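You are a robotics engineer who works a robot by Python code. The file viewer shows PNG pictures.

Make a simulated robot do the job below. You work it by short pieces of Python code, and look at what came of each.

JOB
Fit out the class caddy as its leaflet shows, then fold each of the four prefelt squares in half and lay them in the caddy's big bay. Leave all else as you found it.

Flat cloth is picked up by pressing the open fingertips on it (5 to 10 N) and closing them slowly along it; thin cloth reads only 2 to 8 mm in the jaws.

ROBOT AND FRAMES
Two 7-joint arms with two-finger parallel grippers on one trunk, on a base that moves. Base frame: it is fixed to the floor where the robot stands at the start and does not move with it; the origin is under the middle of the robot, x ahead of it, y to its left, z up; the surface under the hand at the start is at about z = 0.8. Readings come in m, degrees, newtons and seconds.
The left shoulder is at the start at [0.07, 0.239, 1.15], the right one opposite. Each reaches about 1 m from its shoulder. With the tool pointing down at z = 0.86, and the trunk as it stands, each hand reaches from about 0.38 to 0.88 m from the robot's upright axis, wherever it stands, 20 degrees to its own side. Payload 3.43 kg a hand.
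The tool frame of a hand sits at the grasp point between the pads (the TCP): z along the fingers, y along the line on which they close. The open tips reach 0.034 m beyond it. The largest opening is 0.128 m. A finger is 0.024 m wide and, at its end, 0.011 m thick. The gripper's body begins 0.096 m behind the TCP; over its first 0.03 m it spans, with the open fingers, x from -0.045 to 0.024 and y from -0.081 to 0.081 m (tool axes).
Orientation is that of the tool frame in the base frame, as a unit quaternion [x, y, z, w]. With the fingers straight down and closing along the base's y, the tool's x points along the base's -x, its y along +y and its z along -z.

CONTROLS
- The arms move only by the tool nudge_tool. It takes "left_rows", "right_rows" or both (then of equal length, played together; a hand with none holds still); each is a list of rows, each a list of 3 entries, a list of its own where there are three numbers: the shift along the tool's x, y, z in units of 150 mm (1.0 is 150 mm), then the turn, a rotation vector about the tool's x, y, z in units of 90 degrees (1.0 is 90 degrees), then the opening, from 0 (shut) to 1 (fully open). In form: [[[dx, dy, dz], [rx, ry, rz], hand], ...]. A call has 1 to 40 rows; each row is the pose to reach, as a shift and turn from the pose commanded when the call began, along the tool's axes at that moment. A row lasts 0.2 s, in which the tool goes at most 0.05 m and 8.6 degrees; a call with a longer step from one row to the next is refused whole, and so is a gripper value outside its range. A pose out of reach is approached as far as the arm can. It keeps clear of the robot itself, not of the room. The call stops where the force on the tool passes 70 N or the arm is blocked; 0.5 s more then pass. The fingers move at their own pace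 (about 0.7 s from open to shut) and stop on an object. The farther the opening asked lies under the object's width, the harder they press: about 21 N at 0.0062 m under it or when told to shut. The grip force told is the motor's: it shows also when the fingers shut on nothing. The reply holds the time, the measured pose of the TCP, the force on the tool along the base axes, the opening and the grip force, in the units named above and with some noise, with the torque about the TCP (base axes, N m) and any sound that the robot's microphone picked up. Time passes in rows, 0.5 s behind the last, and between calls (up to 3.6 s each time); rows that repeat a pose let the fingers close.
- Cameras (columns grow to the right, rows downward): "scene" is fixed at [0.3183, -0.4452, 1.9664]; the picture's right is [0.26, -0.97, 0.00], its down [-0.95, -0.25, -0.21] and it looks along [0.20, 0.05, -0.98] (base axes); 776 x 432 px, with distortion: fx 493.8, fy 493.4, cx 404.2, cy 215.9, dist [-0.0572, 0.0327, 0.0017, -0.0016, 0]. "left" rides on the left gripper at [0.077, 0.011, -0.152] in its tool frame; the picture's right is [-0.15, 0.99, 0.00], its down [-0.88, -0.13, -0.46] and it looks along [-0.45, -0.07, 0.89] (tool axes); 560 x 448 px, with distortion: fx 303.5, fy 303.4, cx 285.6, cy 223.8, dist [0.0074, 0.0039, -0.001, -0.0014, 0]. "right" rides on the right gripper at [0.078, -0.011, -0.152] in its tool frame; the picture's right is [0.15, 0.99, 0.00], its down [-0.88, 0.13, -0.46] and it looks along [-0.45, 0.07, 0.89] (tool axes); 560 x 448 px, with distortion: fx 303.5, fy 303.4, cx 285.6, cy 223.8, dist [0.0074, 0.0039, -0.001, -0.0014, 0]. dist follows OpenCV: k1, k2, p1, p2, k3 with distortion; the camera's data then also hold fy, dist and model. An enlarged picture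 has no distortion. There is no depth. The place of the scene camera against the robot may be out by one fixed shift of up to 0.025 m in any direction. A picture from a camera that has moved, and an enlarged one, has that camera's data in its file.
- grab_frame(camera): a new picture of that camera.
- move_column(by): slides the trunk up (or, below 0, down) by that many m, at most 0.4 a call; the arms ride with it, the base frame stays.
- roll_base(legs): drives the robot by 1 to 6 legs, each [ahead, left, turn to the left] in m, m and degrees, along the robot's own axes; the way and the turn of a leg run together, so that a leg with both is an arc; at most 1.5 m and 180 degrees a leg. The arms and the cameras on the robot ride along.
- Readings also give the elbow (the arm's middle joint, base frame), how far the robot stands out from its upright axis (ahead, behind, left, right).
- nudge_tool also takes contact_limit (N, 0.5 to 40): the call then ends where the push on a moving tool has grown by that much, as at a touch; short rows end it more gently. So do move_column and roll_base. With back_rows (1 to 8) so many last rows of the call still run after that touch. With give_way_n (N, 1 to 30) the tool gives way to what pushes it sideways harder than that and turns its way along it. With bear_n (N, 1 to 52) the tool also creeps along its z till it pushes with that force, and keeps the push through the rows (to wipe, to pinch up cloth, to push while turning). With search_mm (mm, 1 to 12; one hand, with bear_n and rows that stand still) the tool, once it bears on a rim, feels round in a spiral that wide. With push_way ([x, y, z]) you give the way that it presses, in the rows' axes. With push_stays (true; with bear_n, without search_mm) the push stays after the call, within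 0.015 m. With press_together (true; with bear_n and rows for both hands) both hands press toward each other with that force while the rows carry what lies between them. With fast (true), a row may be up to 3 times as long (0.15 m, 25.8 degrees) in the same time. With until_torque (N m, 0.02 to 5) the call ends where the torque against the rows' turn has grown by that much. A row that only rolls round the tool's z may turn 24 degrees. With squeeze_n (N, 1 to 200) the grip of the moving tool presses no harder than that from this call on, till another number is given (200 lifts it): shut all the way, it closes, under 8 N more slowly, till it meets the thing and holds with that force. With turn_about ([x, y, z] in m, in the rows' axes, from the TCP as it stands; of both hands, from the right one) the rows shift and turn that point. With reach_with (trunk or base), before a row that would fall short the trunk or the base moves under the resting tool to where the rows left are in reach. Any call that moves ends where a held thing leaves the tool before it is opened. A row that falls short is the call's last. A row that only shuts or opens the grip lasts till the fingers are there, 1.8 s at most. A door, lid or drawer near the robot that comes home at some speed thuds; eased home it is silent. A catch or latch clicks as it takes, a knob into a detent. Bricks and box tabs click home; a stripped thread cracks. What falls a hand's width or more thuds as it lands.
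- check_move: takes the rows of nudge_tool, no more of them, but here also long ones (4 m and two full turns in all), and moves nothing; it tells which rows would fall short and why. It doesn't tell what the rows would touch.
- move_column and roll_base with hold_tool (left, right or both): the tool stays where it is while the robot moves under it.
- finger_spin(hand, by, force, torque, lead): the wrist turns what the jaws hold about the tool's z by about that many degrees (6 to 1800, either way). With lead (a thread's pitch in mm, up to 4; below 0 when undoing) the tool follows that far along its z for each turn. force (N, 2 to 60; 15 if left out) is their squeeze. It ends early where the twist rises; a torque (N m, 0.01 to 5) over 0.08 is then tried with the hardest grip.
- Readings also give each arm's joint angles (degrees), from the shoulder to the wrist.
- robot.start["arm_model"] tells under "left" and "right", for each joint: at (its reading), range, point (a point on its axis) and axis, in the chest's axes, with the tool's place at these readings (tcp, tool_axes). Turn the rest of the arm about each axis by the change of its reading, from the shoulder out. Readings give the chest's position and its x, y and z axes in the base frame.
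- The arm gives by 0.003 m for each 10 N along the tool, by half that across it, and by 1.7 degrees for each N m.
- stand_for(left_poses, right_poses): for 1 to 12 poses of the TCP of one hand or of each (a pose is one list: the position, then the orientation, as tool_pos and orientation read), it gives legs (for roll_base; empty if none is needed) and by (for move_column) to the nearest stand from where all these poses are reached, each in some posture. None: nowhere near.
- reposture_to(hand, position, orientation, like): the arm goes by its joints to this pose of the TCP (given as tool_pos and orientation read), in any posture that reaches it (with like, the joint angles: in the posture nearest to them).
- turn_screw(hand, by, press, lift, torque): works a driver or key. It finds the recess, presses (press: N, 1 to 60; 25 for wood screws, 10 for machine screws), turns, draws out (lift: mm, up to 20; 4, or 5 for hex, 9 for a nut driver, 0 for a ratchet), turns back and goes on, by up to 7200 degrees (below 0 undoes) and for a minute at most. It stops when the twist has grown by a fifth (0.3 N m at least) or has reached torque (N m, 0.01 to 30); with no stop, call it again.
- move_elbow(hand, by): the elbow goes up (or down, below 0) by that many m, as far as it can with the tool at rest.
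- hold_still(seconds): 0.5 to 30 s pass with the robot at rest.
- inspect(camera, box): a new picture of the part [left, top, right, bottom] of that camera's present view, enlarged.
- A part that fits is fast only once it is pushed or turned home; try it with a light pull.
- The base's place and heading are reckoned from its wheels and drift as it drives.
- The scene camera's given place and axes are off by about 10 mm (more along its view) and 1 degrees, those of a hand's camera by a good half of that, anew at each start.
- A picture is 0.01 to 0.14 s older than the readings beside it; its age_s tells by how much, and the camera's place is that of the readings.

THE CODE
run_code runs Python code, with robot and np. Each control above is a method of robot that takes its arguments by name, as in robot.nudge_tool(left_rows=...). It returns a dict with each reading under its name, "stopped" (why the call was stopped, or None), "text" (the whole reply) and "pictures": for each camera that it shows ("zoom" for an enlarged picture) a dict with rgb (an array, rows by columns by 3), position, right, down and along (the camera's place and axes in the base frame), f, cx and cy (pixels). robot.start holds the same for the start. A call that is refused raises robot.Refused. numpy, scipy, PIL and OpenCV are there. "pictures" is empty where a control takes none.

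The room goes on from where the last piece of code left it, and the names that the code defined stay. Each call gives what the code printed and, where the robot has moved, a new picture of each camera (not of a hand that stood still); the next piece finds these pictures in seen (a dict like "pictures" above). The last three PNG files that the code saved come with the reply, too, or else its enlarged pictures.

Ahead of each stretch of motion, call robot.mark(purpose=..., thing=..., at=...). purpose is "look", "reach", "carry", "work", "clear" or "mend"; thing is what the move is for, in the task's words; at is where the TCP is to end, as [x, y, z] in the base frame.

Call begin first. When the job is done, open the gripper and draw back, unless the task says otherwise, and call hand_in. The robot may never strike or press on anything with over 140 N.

Request:
begin()

```text
The code runs in /workdir/runs/start0.
time: 0.0
left_tool_pos: [0.6483, -0.0678, 0.9824]
left_orientation: [-0.001, 1.0, 0.0, 0.0]
left_force: [0.0, 0.0, 0.0]
left_wrist_torque: [0.0, 0.0, 0.0]
left_gripper_width: 0.128
left_grip_force: 0.0
left_joint angles: [93.8, 4.0, -84.7, 73.6, 92.0, -96.3, 69.9]
left_elbow: [0.498, 0.237, 1.182]
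right_tool_pos: [0.3634, -0.4811, 1.0236]
right_orientation: [0.0, 1.0, 0.001, 0.0]
right_force: [0.0, 0.0, 0.0]
right_wrist_torque: [0.0, 0.0, 0.0]
right_gripper_width: 0.128
right_grip_force: 0.1
right_joint angles: [15.8, 107.2, -7.9, 129.9, -72.0, 85.6, -144.3]
right_elbow: [0.068, -0.65, 1.277]
trunk travel left (down, up): [-0.63, 0.31]
robot x, y, heading: [-0.0039, -0.0009, 0.1]
stands out: [0.7, 0.3, 0.31, 0.74]
chest position: [0.0039, -0.0025, 1.1498]
chest axes: [[1.0, 0.0, -0.0034], [0.0, 1.0, 0.0021], [0.0034, -0.0021, 1.0]]
at 0 s; pictures: scene, right, left
```

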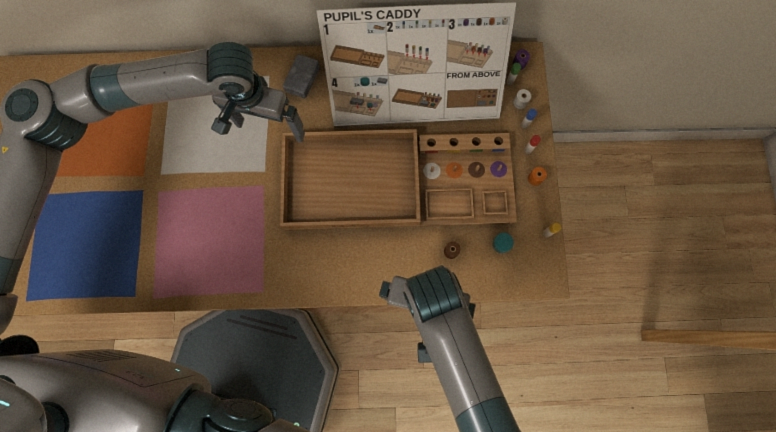

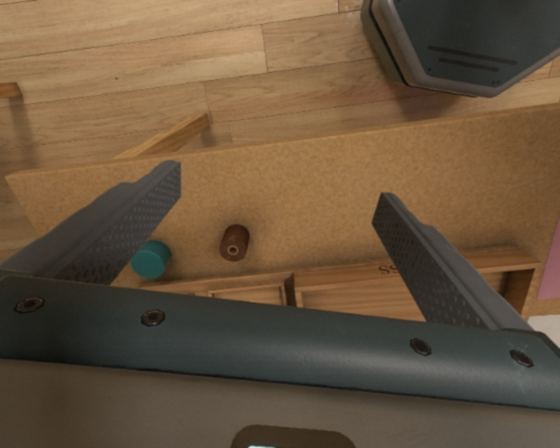

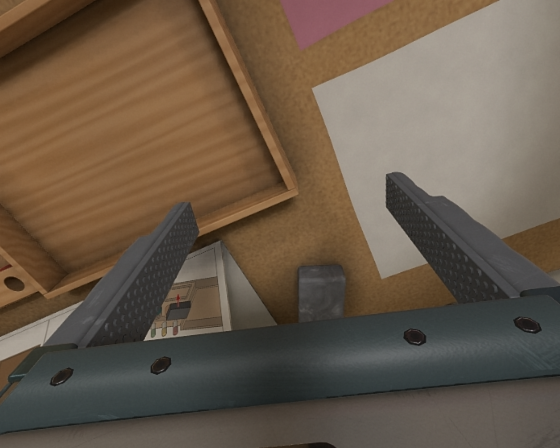

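```python
from PIL import Image
import os
def save(img,name):
    Image.fromarray(np.asarray(img).astype(np.uint8)).save(name)
r=robot.inspect(camera="scene",box=[310,0,520,130]); p=r['pictures']['zoom']; print(p['rgb'].shape, {k:v for k,v in p.items() if k!='rgb'}); save(p['rgb'],'a.png')
r=robot.inspect(camera="scene",box=[400,30,580,270]); p=r['pictures']['zoom']; save(p['rgb'],'b.png')
print(robot.start.keys())
print({k:v for k,v in robot.start['pictures']['scene'].items() if k!='rgb'})
```

```text
(436, 776, 3) {'position': array([ 0.3183, -0.4452,  1.9664]), 'right': array([ 0.2572, -0.9664,  0.    ]), 'down': array([-0.9453, -0.2516, -0.2078]), 'along': array([ 0.2008,  0.0535, -0.9782]), 'f': 1614.8, 'cx': 351.0, 'cy': 717.8, 'age_s': 0.095}
dict_keys(['stopped', 'text', 'time', 'left_tool_pos', 'left_orientation', 'left_force', 'left_wrist_torque', 'left_gripper_width', 'left_grip_force', 'left_joint angles', 'left_elbow', 'right_tool_pos', 'right_orientation', 'right_force', 'right_wrist_torque', 'right_gripper_width', 'right_grip_force', 'right_joint angles', 'right_elbow', 'trunk travel left (down, up)', 'robot x, y, heading', 'stands out', 'chest position', 'chest axes', 'pictures', 'arm_model'])
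{'position': array([ 0.3183, -0.4452,  1.9664]), 'right': array([ 0.2572, -0.9664,  0.    ]), 'down': array([-0.9453, -0.2516, -0.2078]), 'along': array([ 0.2008,  0.0535, -0.9782]), 'f': 493.8, 'cx': 404.2, 'cy': 215.9, 'fy': 493.4, 'dist': array([-0.0572,  0.0327,  0.0017, -0.0016,  0.    ]), 'model': 'radial', 'age_s': 0.095}
at 0 s; pictures: a.png, b.png
```

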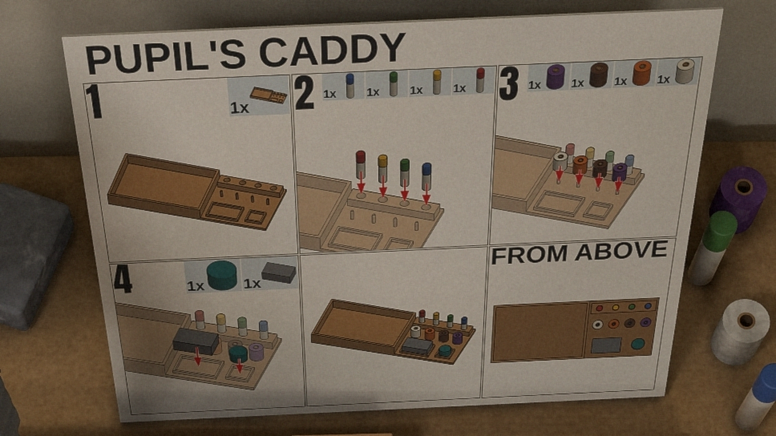

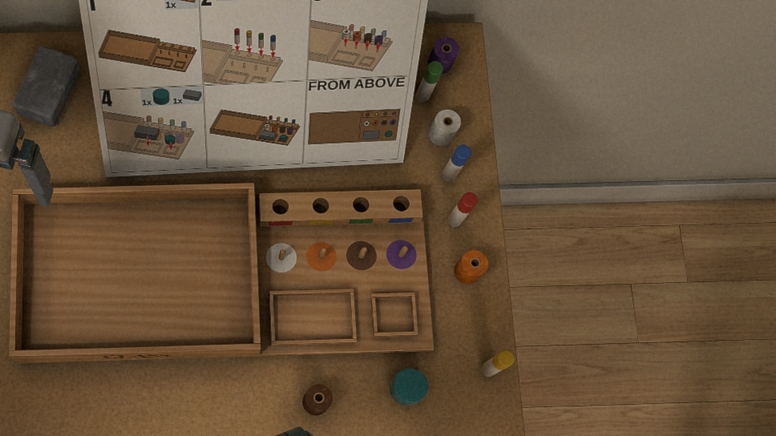

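```python
Z={}
def zoom(cam,box,name,scale=1):
    r=robot.inspect(camera=cam,box=box); p=r['pictures']['zoom']; Z[name]=p
    im=Image.fromarray(p['rgb'].astype(np.uint8))
    if scale!=1: im=im.resize((int(im.width*scale),int(im.height*scale)),Image.BICUBIC)
    im.save(name+'.png'); return p
zoom("scene",[385,10,520,75],'z1',1.6);zoom("scene",[325,65,460,130],'z2',1.6);zoom("scene",[400,65,520,125],'z3',1.6)
```

```text
at 0 s; pictures: z1.png, z2.png, z3.png
```

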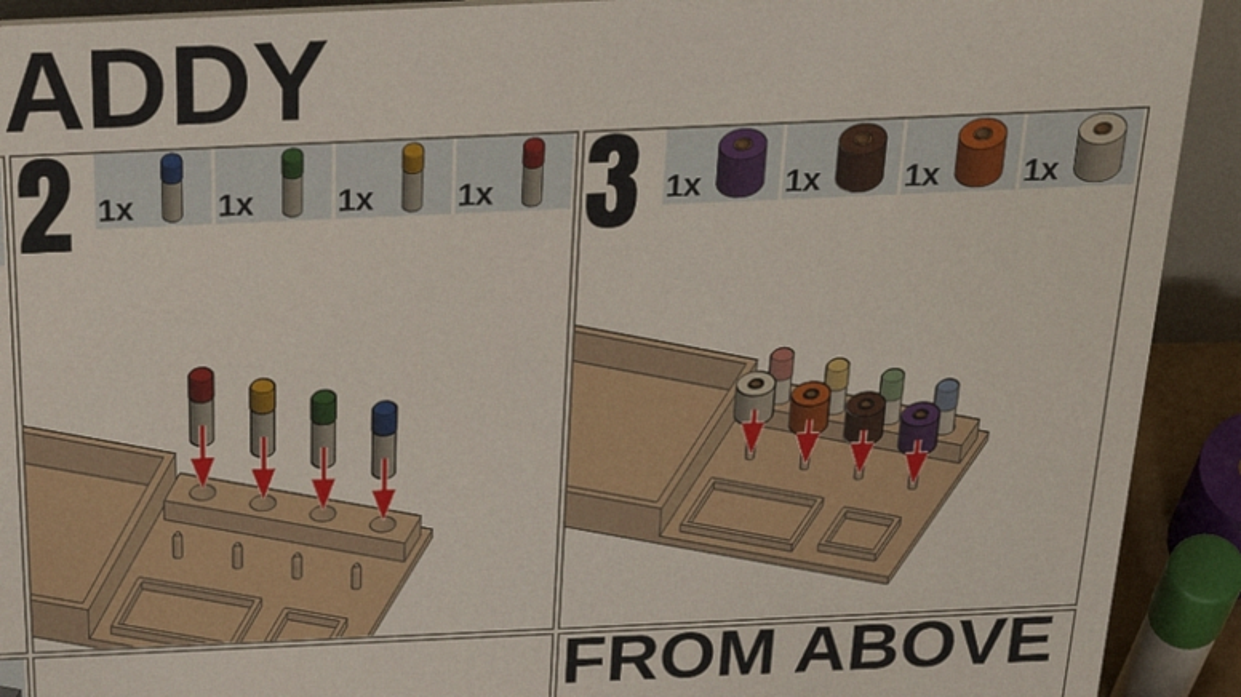

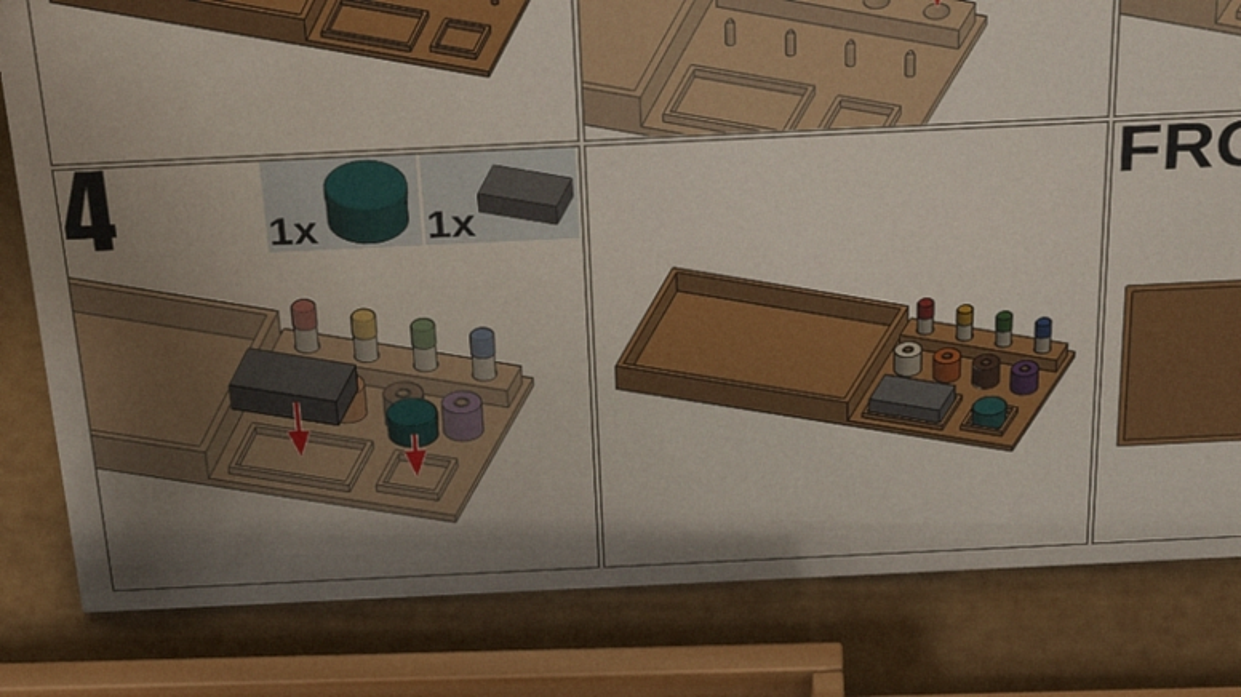

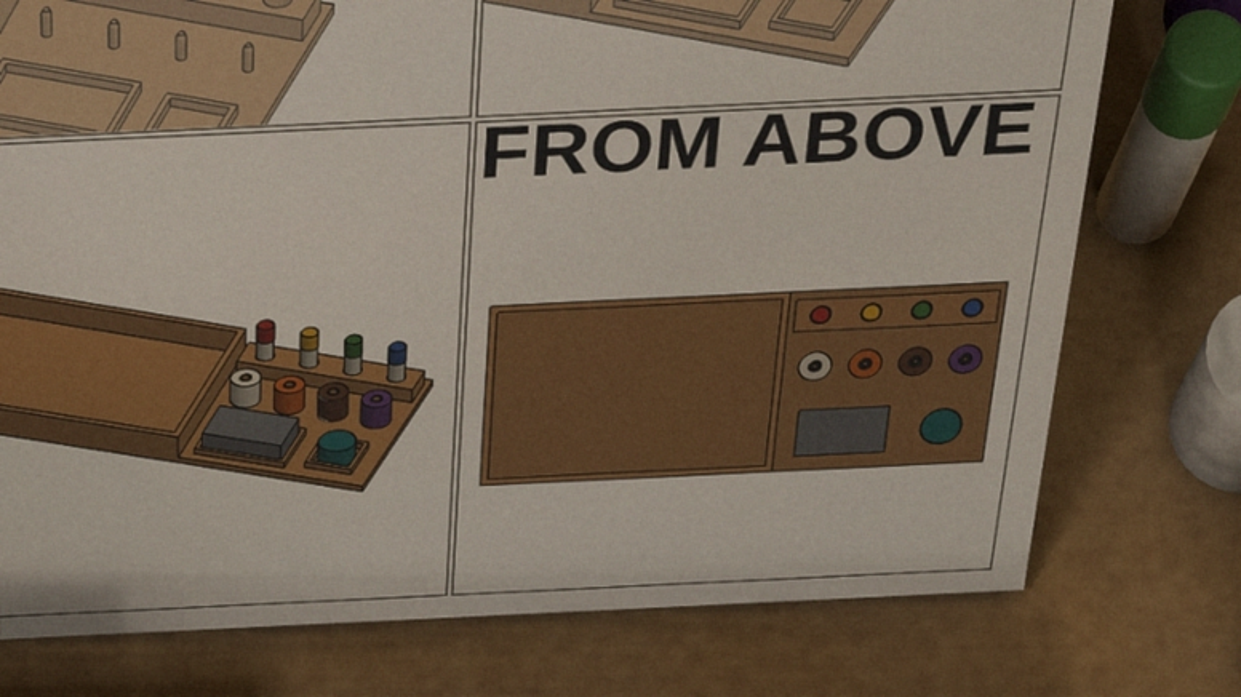

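```python
zoom("scene",[410,125,560,230],'z4',1.6);zoom("scene",[470,40,580,135],'z5',1.6);zoom("scene",[430,195,580,275],'z6',1.6)
```

```text
at 0 s; pictures: z4.png, z5.png, z6.png
```

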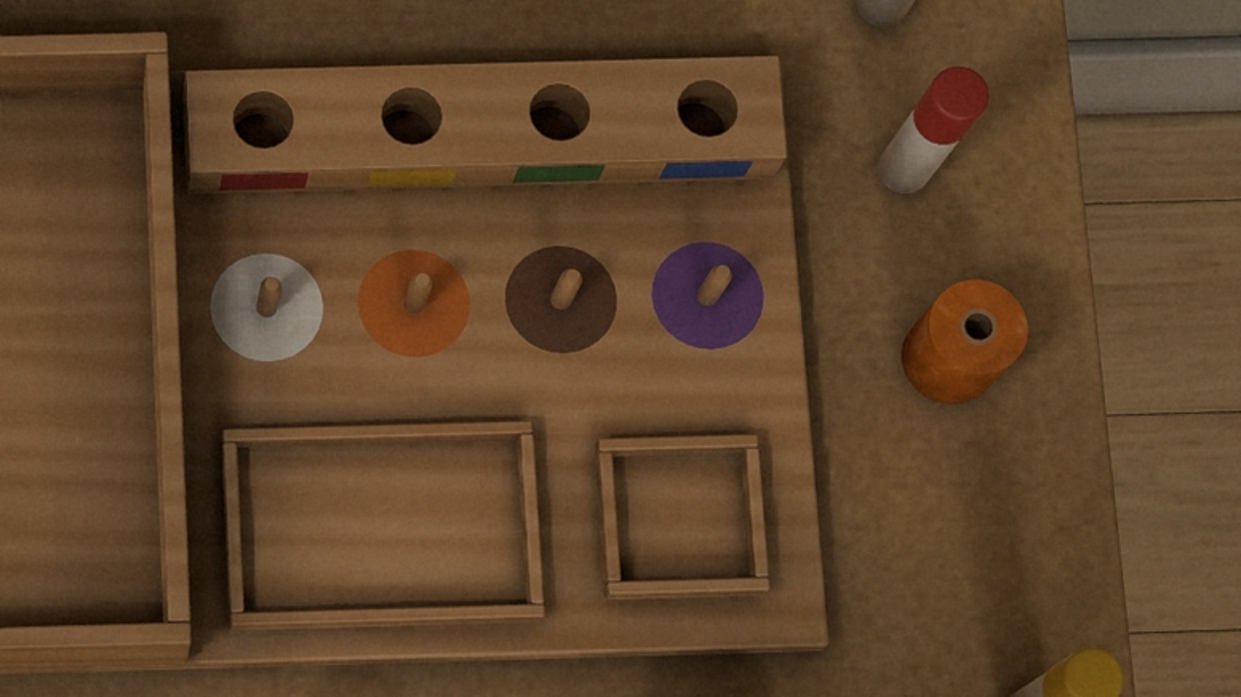

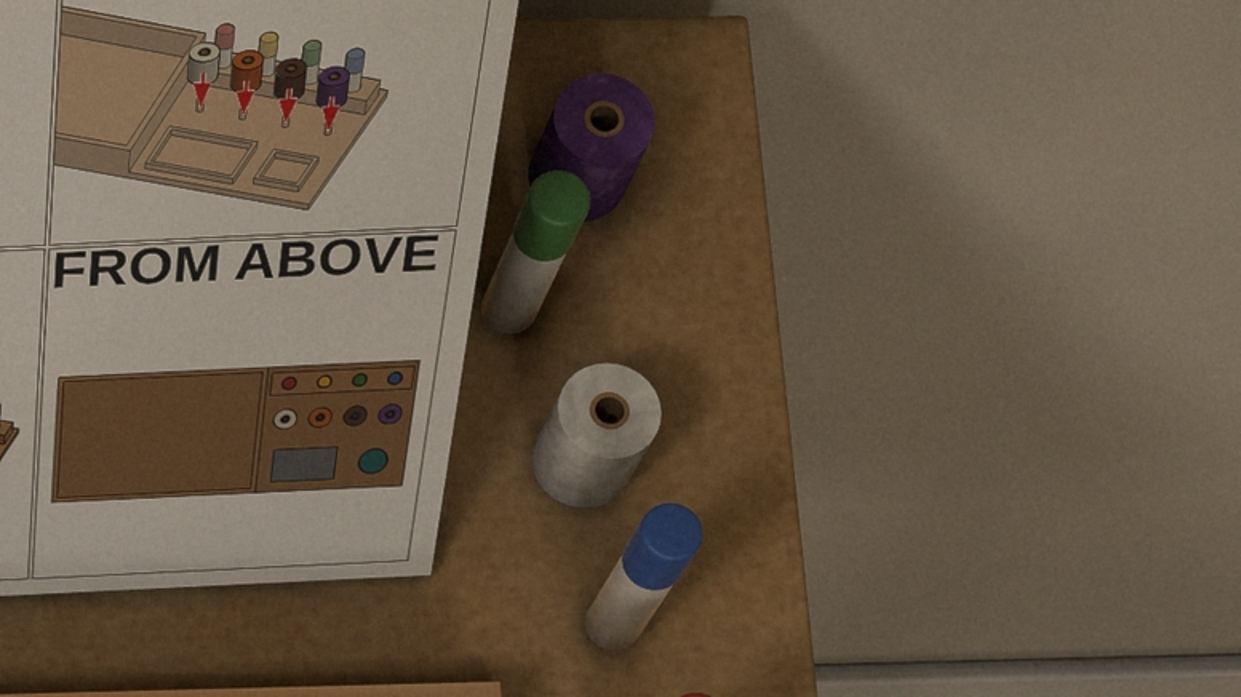

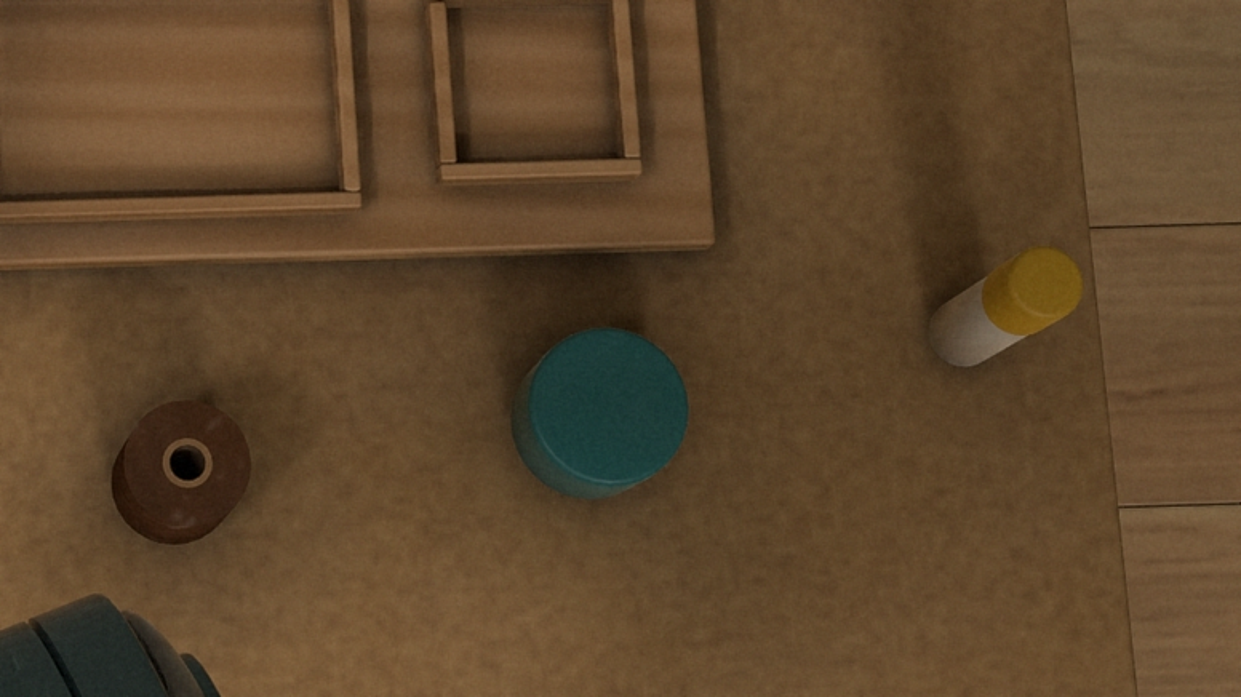

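```python
import cv2
from scipy.spatial.transform import Rotation as R
np.set_printoptions(precision=4,suppress=True,linewidth=160)
def ray(p,u,v):
    if 'dist' in p and p['dist'] is not None:
        K=np.array([[p['f'],0,p['cx']],[0,p.get('fy',p['f']),p['cy']],[0,0,1]])
        x,y=cv2.undistortPoints(np.array([[[u,v]]],float),K,np.array(p['dist'],float))[0,0]
    else:
        x=(u-p['cx'])/p['f']; y=(v-p['cy'])/p['f']
    d=np.array(p['right'])*x+np.array(p['down'])*y+np.array(p['along'])
    return np.array(p['position'],float),d/np.linalg.norm(d)
def hit(p,u,v,z,s=1):
    if s!=1: u=(u+.5)/s-.5; v=(v+.5)/s-.5
    o,d=ray(p,u,v); return o+d*(z-o[2])/d[2]
def proj(p,X):
    X=np.atleast_2d(X)-np.array(p['position'])
    c=np.stack([X@p['right'],X@p['down'],X@p['along']],1)
    if 'dist' in p and p['dist'] is not None:
        K=np.array([[p['f'],0,p['cx']],[0,p.get('fy',p['f']),p['cy']],[0,0,1]])
        return cv2.projectPoints(c,np.zeros(3),np.zeros(3),K,np.array(p['dist'],float))[0][:,0]
    return np.stack([c[:,0]/c[:,2]*p['f']+p['cx'],c[:,1]/c[:,2]*p['f']+p['cy']],1)
def tri(rays):
    A=np.zeros((3,3));b=np.zeros(3)
    for o,d in rays:
        M=np.eye(3)-np.outer(d,d);A+=M;b+=M@o
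    X=np.linalg.solve(A,b)
    return X,[np.linalg.norm(np.cross(X-o,d)) for o,d in rays]
S0=robot.start['pictures']['scene'];L0=robot.start['pictures']['left'];R0=robot.start['pictures']['right']
for n,(u,v) in dict(tableFR=(569,297),tableBR=(543,41),tableFL=(30,311),bayFL=(281,225),bayBL=(283,132),bayBR=(418,129),bayFR=(420,222),cadFR=(517,222),pinkBL=(159,192),pinkBR=(263,186),pinkFR=(263,292),pinkFL=(153,296),blueBL=(36,192),blueBR=(143,190),blueFR=(135,296),blueFL=(27,300),whiteFL=(161,174),whiteFR=(266,171),whiteBR=(269,76),orFR=(145,175),leafBL=(333,126),leafBR=(499,118),block=(301,76)).items():
    print(n,hit(S0,u,v,0.8))
for n in Z: print(n,Z[n]['f'],Z[n]['cx'],Z[n]['cy'],Z[n]['rgb'].shape)
zoom("scene",[0,40,340,320],'z7',1.6);zoom("scene",[250,30,370,150],'z8',1.6);zoom("scene",[270,115,440,240],'z9',1.6)
print(robot.start['arm_model'])
```

```text
tableFR [ 0.4692 -0.8063  0.8   ]
tableBR [ 1.1108 -0.615   0.8   ]
tableFL [0.1091 0.4141 0.8   ]
bayFL [ 0.4598 -0.1001  0.8   ]
bayBL [ 0.6883 -0.0311  0.8   ]
bayBR [ 0.7828 -0.3575  0.8   ]
bayFR [ 0.553  -0.4221  0.8   ]
cadFR [ 0.6134 -0.6489  0.8   ]
pinkBL [0.4611 0.2185 0.8   ]
pinkBR [ 0.5414 -0.027   0.8   ]
pinkFR [ 0.2961 -0.1082  0.8   ]
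pinkFL [0.2189 0.1416 0.8   ]
blueBL [0.3822 0.5197 0.8   ]
blueBR [0.4557 0.2593 0.8   ]
blueFR [0.2076 0.1834 0.8   ]
blueFL [0.131  0.4316 0.8   ]
whiteFL [0.5058 0.2303 0.8   ]
whiteFR [ 0.5798 -0.022   0.8   ]
whiteBR [0.8266 0.0526 0.8   ]
orFR [0.4932 0.2686 0.8   ]
leafBL [ 0.7358 -0.1484  0.8   ]
leafBR [ 0.8652 -0.5485  0.8   ]
block [ 0.8475 -0.0281  0.8   ]
z1 2799.3 109.2 1213.1 (436, 776, 3)
z2 2818.8 454.5 898.4 (436, 776, 3)
z3 3158.9 26.9 998.1 (436, 776, 3)
z4 2030.3 52.6 378.0 (436, 776, 3)
z5 2203.8 -158.3 798.7 (436, 776, 3)
z6 2528.9 -132.4 119.8 (436, 776, 3)
{'left': {'at': [93.84, 4.03, -84.65, 73.56, 91.98, -96.34, 69.88], 'range': [[-66.0, 170.0], [-23.0, 147.0], [-147.0, 147.0], [2.0, 144.0], [-164.0, 164.0], [-115.0, 115.0], [-172.0, 172.0]], 'point': [[0.0661, 0.1658, 0.0002], [0.0661, 0.2419, 0.0001], [0.194, 0.251, 0.0091], [0.4944, 0.2397, 0.0333], [0.5619, 0.1506, 0.0471], [0.6402, -0.0628, 0.0736], [0.6405, -0.063, 0.0186]], 'axis': [[0.0, -1.0, 0.0021], [-0.0704, 0.0021, 0.9975], [-0.9951, -0.0704, -0.07], [0.0766, -0.0951, -0.9925], [-0.3422, 0.9325, -0.1157], [-0.9386, -0.3451, -0.0046], [-0.0061, 0.0035, 1.0]], 'slides': [False, False, False, False, False, False, False], 'tcp': [0.6416, -0.0636, -0.1624], 'tool_axes': [[-1.0, -0.0011, -0.0061], [-0.0011, 1.0, -0.0035], [0.0061, -0.0035, -1.0]]}, 'right': {'at': [15.79, 107.21, -7.92, 129.94, -72.02, 85.64, -144.27], 'range': [[-66.0, 170.0], [-23.0, 147.0], [-147.0, 147.0], [2.0, 144.0], [-164.0, 164.0], [-115.0, 115.0], [-172.0, 172.0]], 'point': [[0.0661, -0.1608, 0.0009], [0.0661, -0.237, 0.0011], [0.0556, -0.3597, 0.0379], [0.0634, -0.6473, 0.1286], [0.1694, -0.6093, 0.1311], [0.3548, -0.4761, 0.1146], [0.3552, -0.4763, 0.0596]], 'axis': [[0.0, -1.0, 0.0021], [-0.9613, -0.0006,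 -0.2753], [-0.0815, -0.9546, 0.2864], [-0.128, 0.295, 0.9469], [0.8101, 0.5819, -0.0718], [-0.5837, 0.8119, -0.0059], [0.0068, -0.0023, -1.0]], 'slides': [False, False, False, False, False, False, False], 'tcp': [0.3564, -0.4767, -0.1214], 'tool_axes': [[-1.0, 0.0002, -0.0068], [0.0002, 1.0, -0.0023], [0.0068, -0.0023, -1.0]]}}
at 0 s; pictures: z7.png, z8.png, z9.png
```

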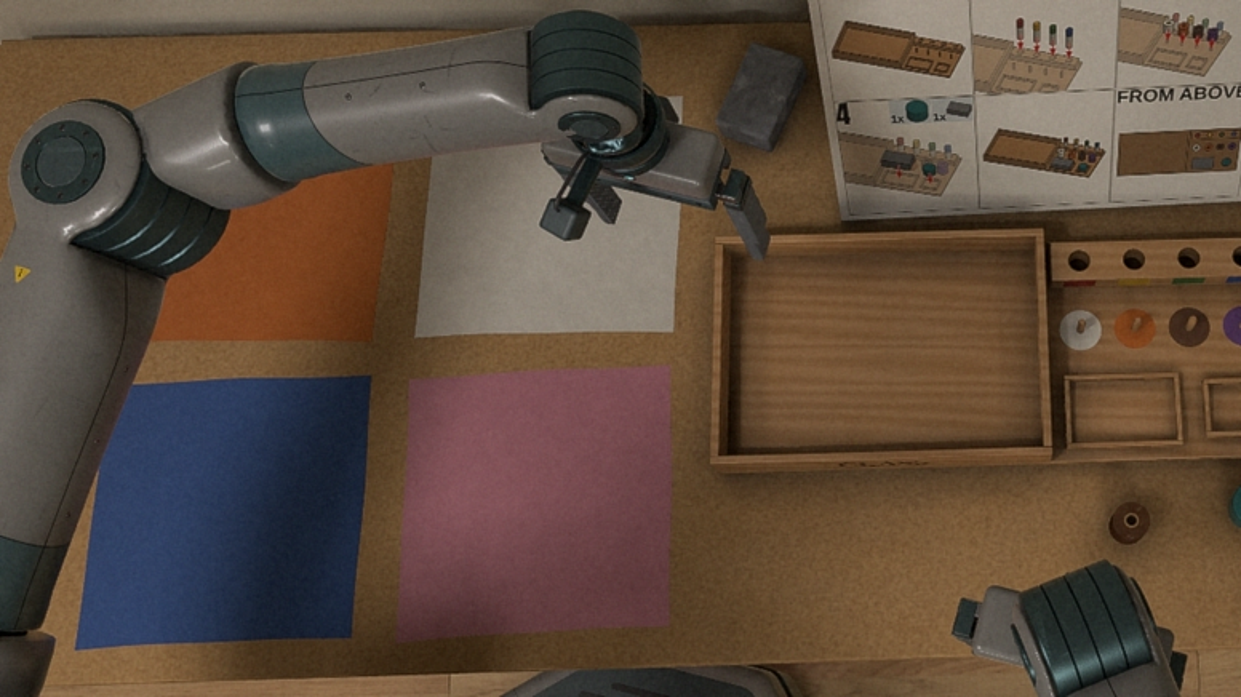

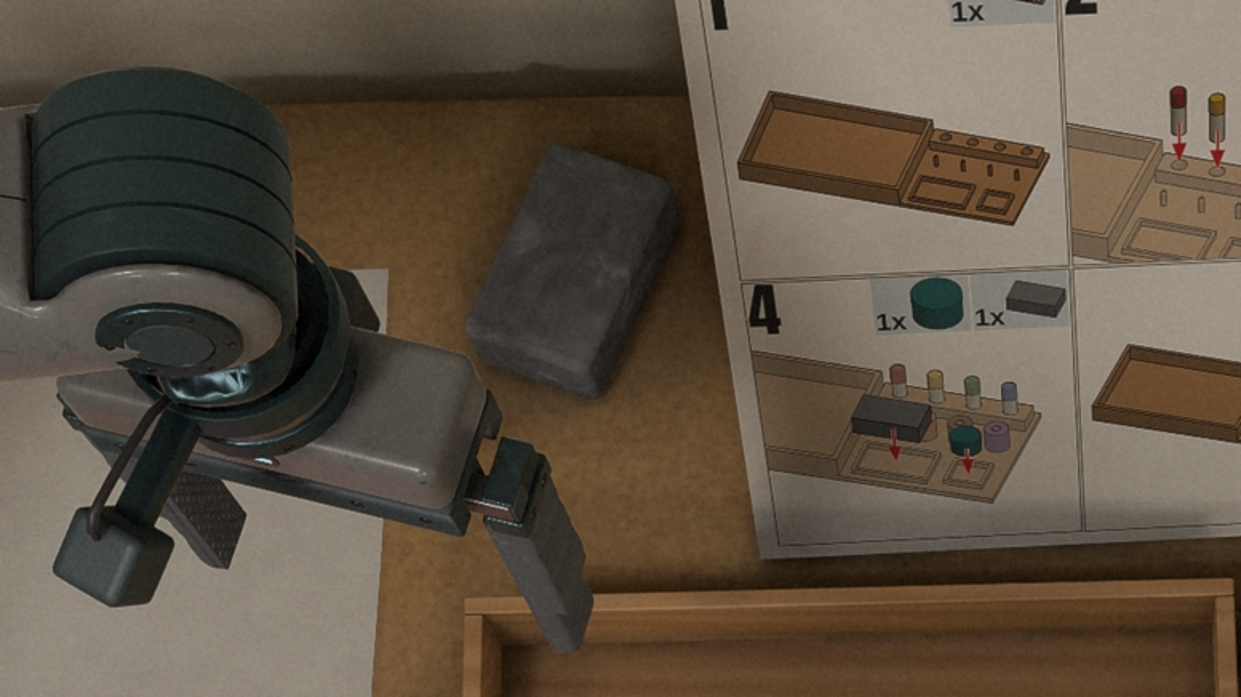

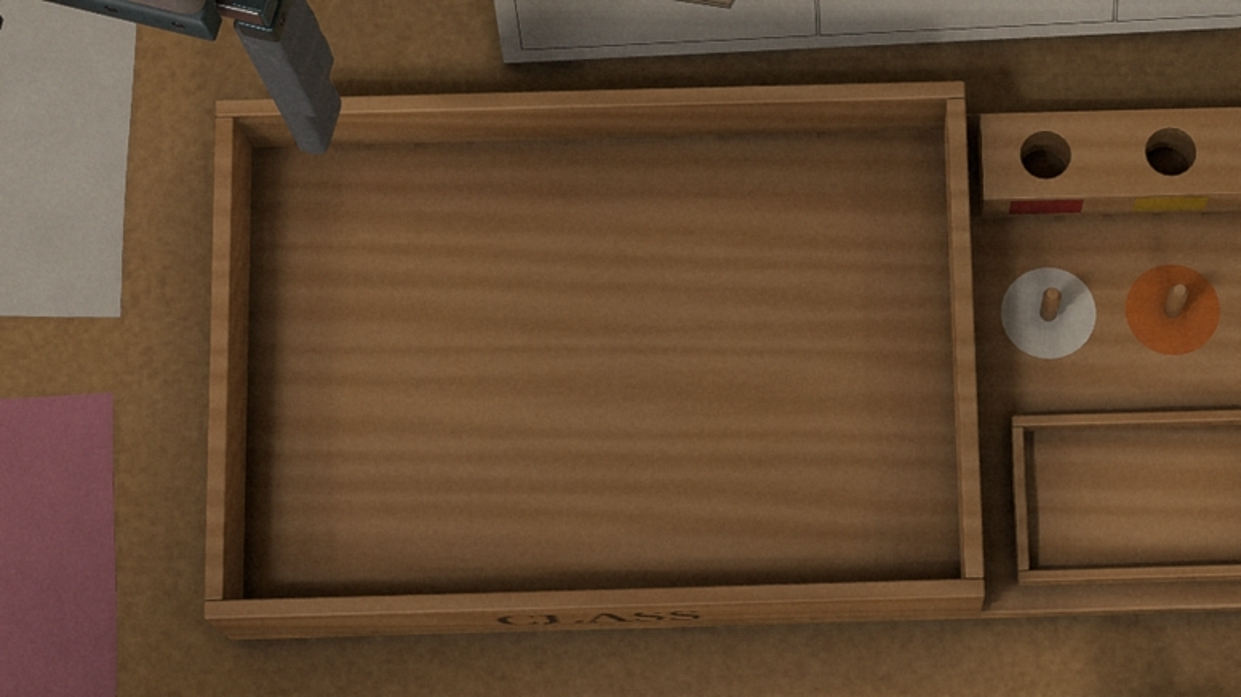

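```python
zoom("right",[100,140,420,330],'r1',2);zoom("left",[160,20,440,300],'l1',2);zoom("right",[0,60,280,284],'r2',2)
for n in ['r1','l1','r2']: print(n,{k:v for k,v in Z[n].items() if k!='rgb'},Z[n]['rgb'].shape)
```

```text
r1 {'position': array([ 0.2863, -0.4925,  1.1751]), 'right': array([-0.1465,  0.9893,  0.0027]), 'down': array([0.8808, 0.1292, 0.4557]), 'along': array([ 0.4504,  0.0691, -0.8902]), 'f': 533.0, 'cx': 323.8, 'cy': 202.8, 'age_s': 0.028} (445, 560, 3)
l1 {'position': array([ 0.5701, -0.0567,  1.134 ]), 'right': array([0.1454, 0.9894, 0.0013]), 'down': array([ 0.8812, -0.13  ,  0.4546]), 'along': array([ 0.4499, -0.065 , -0.8907]), 'f': 484.7, 'cx': 256.6, 'cy': 323.6, 'age_s': 0.04} (445, 560, 3)
r2 {'position': array([ 0.2863, -0.4925,  1.1751]), 'right': array([-0.1465,  0.9893,  0.0027]), 'down': array([0.8808, 0.1292, 0.4557]), 'along': array([ 0.4504,  0.0691, -0.8902]), 'f': 605.1, 'cx': 564.5, 'cy': 325.2, 'age_s': 0.028} (445, 560, 3)
at 0 s; pictures: r1.png, l1.png, r2.png
```

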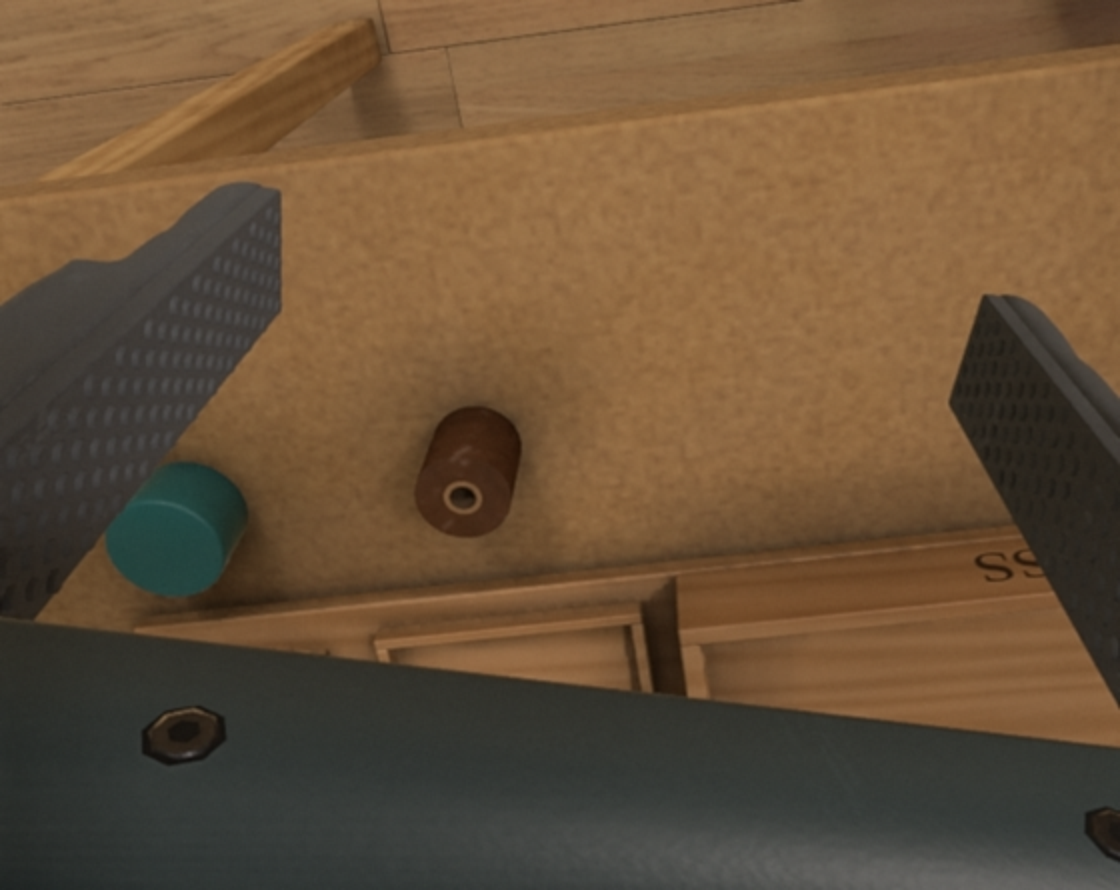

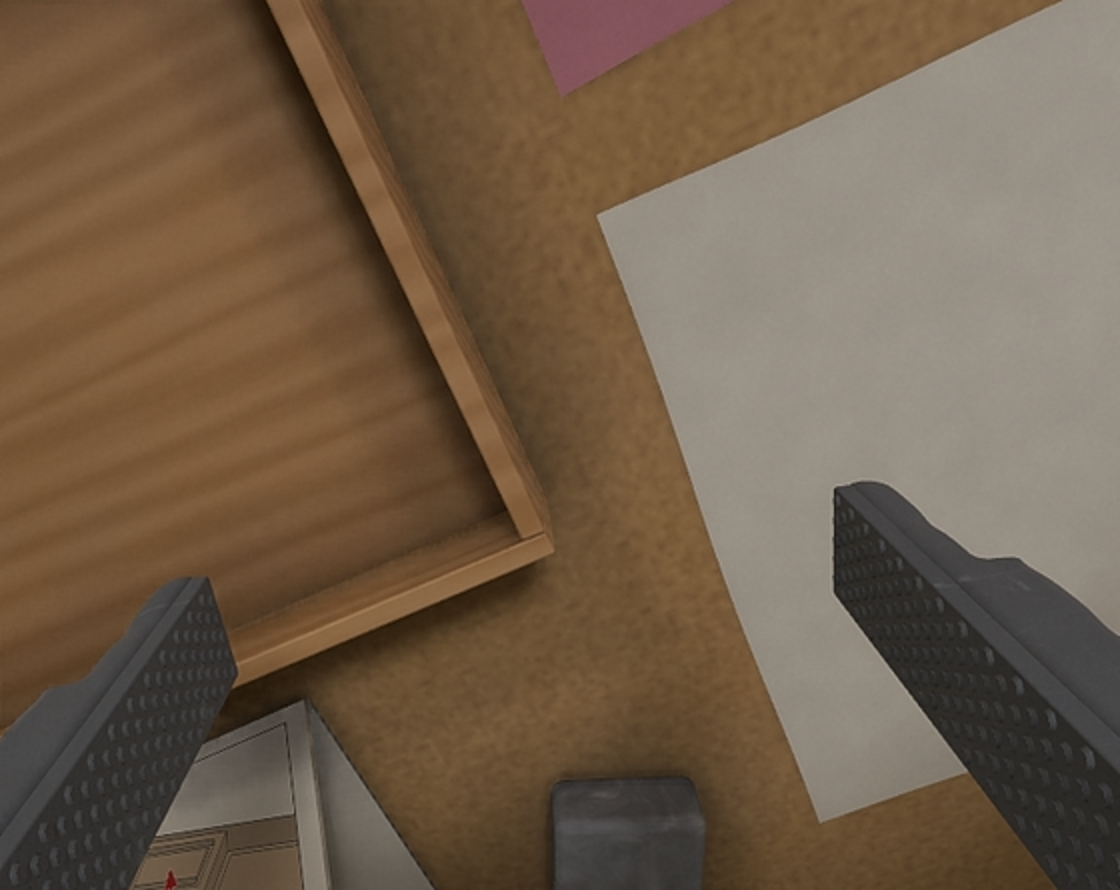

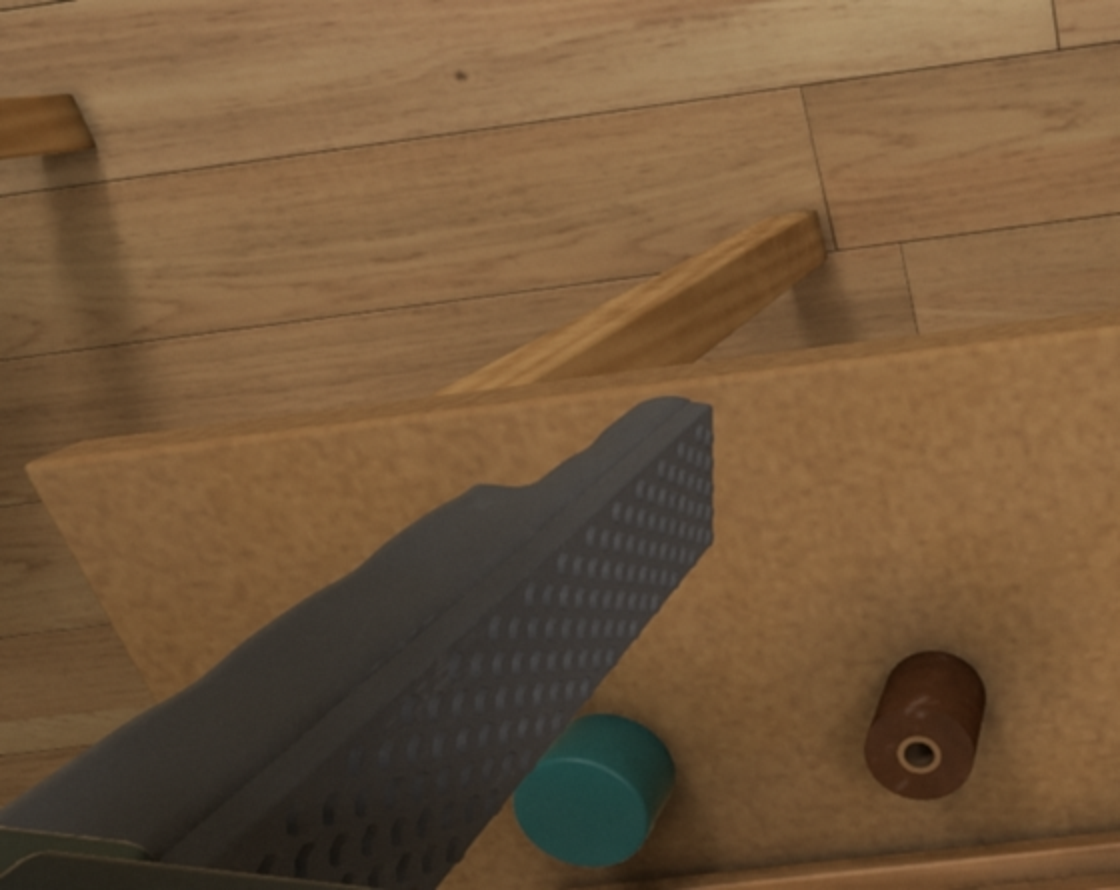

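```python
def pose_of(r,h): return np.array(r[h+'_tool_pos'],float),R.from_quat(r[h+'_orientation'])
st=robot.start
for h,n,obs in [('right','r1',[(280,192),(281,310),(985,295),(950,402)]),('left','l1',[(207,577),(238,675),(834,488),(834,591)])]:
    P,Q=pose_of(st,h)
    pts=np.array([[.012,-.064,.034],[-.012,-.064,.034],[.012,.064,.034],[-.012,.064,.034]])
    print(h,(proj(Z[n],P+Q.apply(pts))+.5)*2-.5,obs)
    p=Z[n]
    print(Q.inv().apply(p['position']-P),Q.inv().apply([p['right'],p['down'],p['along']]))
def rr(n,u,v,s): return ray(Z[n],(u+.5)/s-.5,(v+.5)/s-.5)
print('whiteFR',tri([rr('l1',597,215,2),rr('z9',121,317,1.6)]))
print('whiteBR',tri([rr('l1',820,823,2),rr('z8',388,269,1.6)]))
print('pinkBR',tri([rr('l1',562,97,2),rr('z9',112,394,1.6)]))
print('bayBL',tri([rr('l1',554,551,2),rr('z9',216,101,1.6)]))
print('brown',tri([rr('r1',462,497,2),rr('z6',187,463,1.6)]))
print('teal',tri([rr('r1',166,548,2),rr('z6',609,405,1.6)]))
print('bayFR',tri([rr('r1',680,632,2),rr('z9',983,595,1.6)]))
print('tabFR',tri([rr('r2',26,466,2),ray(S0,569,297)]))
print('leg',hit(Z['r2'],818,230,0,2),'other leg',hit(Z['r2'],85,120,0,2),hit(S0,643,336,0))
```

```text
right [[301.9092 216.0679]
 [301.8801 337.9463]
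 [993.3089 313.2391]
 [957.7532 425.1319]] [(280, 192), (281, 310), (985, 295), (950, 402)]
[ 0.0771 -0.0111 -0.1515] [[ 0.1465  0.9893 -0.0007]
 [-0.8808  0.1301 -0.4554]
 [-0.4504  0.0673  0.8903]]
left [[199.0695 569.3902]
 [231.4417 670.6122]
 [825.7703 480.6127]
 [826.0678 590.788 ]] [(207, 577), (238, 675), (834, 488), (834, 591)]
[ 0.0782  0.0113 -0.1516] [[-0.1474  0.9891 -0.0013]
 [-0.8809 -0.1318 -0.4546]
 [-0.4498 -0.0659  0.8907]]
whiteFR (array([ 0.5825, -0.0296,  0.8136]), [np.float64(0.008883756489337266), np.float64(0.008883756489336914)])
whiteBR (array([0.8023, 0.0258, 0.8514]), [np.float64(0.004337020021735032), np.float64(0.004337020021735099)])
pinkBR (array([ 0.55  , -0.0342,  0.8019]), [np.float64(0.009381357671872504), np.float64(0.009381357671872622)])
bayBL (array([ 0.6618, -0.0604,  0.8892]), [np.float64(0.004326822145533674), np.float64(0.0043268221455335645)])
brown (array([ 0.5019, -0.52  ,  0.8429]), [np.float64(0.008581748147844468), np.float64(0.008581748147844263)])
teal (array([ 0.546 , -0.6305,  0.8393]), [np.float64(0.008699132657459264), np.float64(0.008699132657459153)])
bayFR (array([ 0.5473, -0.4314,  0.845 ]), [np.float64(0.00897129390557286), np.float64(0.008971293905572861)])
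tabFR (array([ 0.4601, -0.805 ,  0.8175]), [np.float64(0.00802569816472321), np.float64(0.008025698164723146)])
leg [ 0.4898 -0.7506  0.    ] other leg [ 0.4912 -1.3976  0.    ] [ 0.498  -1.3688  0.    ]
at 0 s; pictures: none, as the robot has not moved
```

```python
import pickle
def zoomavg(cam,box,n=3):
    ps=[robot.inspect(camera=cam,box=box)['pictures']['zoom'] for _ in range(n)]
    p=dict(ps[0]); p['rgb']=np.mean([q['rgb'].astype(np.float32) for q in ps],0); return p
def show(p,name,scale=1,gain=1.0,marks=None,crop=None):
    a=np.clip(p['rgb'].astype(np.float32)*gain,0,255).astype(np.uint8)
    a=cv2.resize(a,None,fx=scale,fy=scale,interpolation=cv2.INTER_CUBIC)
    if marks is not None:
        for (u,v) in marks:
            c=(int(round(((u+.5)*scale-.5)*16)),int(round(((v+.5)*scale-.5)*16)))
            if abs(c[0])<1e6 and abs(c[1])<1e6: cv2.circle(a,c,20,(0,255,0),-1,cv2.LINE_AA,4)
    if crop: a=a[crop[1]:crop[3],crop[0]:crop[2]]
    Image.fromarray(a).save(name+'.png')
Z['sA']=zoomavg('scene',[405,128,525,190]);Z['sB']=zoomavg('scene',[405,170,525,232]);Z['sL']=zoomavg('scene',[305,0,535,135])
show(Z['sA'],'sA',2,1.4);show(Z['sB'],'sB',2,1.4);show(Z['sL'],'sL',2,1.4)
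print(Z['sA']['f'],Z['sB']['f'])
```

```text
3170.1 3174.6
at 0 s; pictures: sA.png, sB.png, sL.png
```

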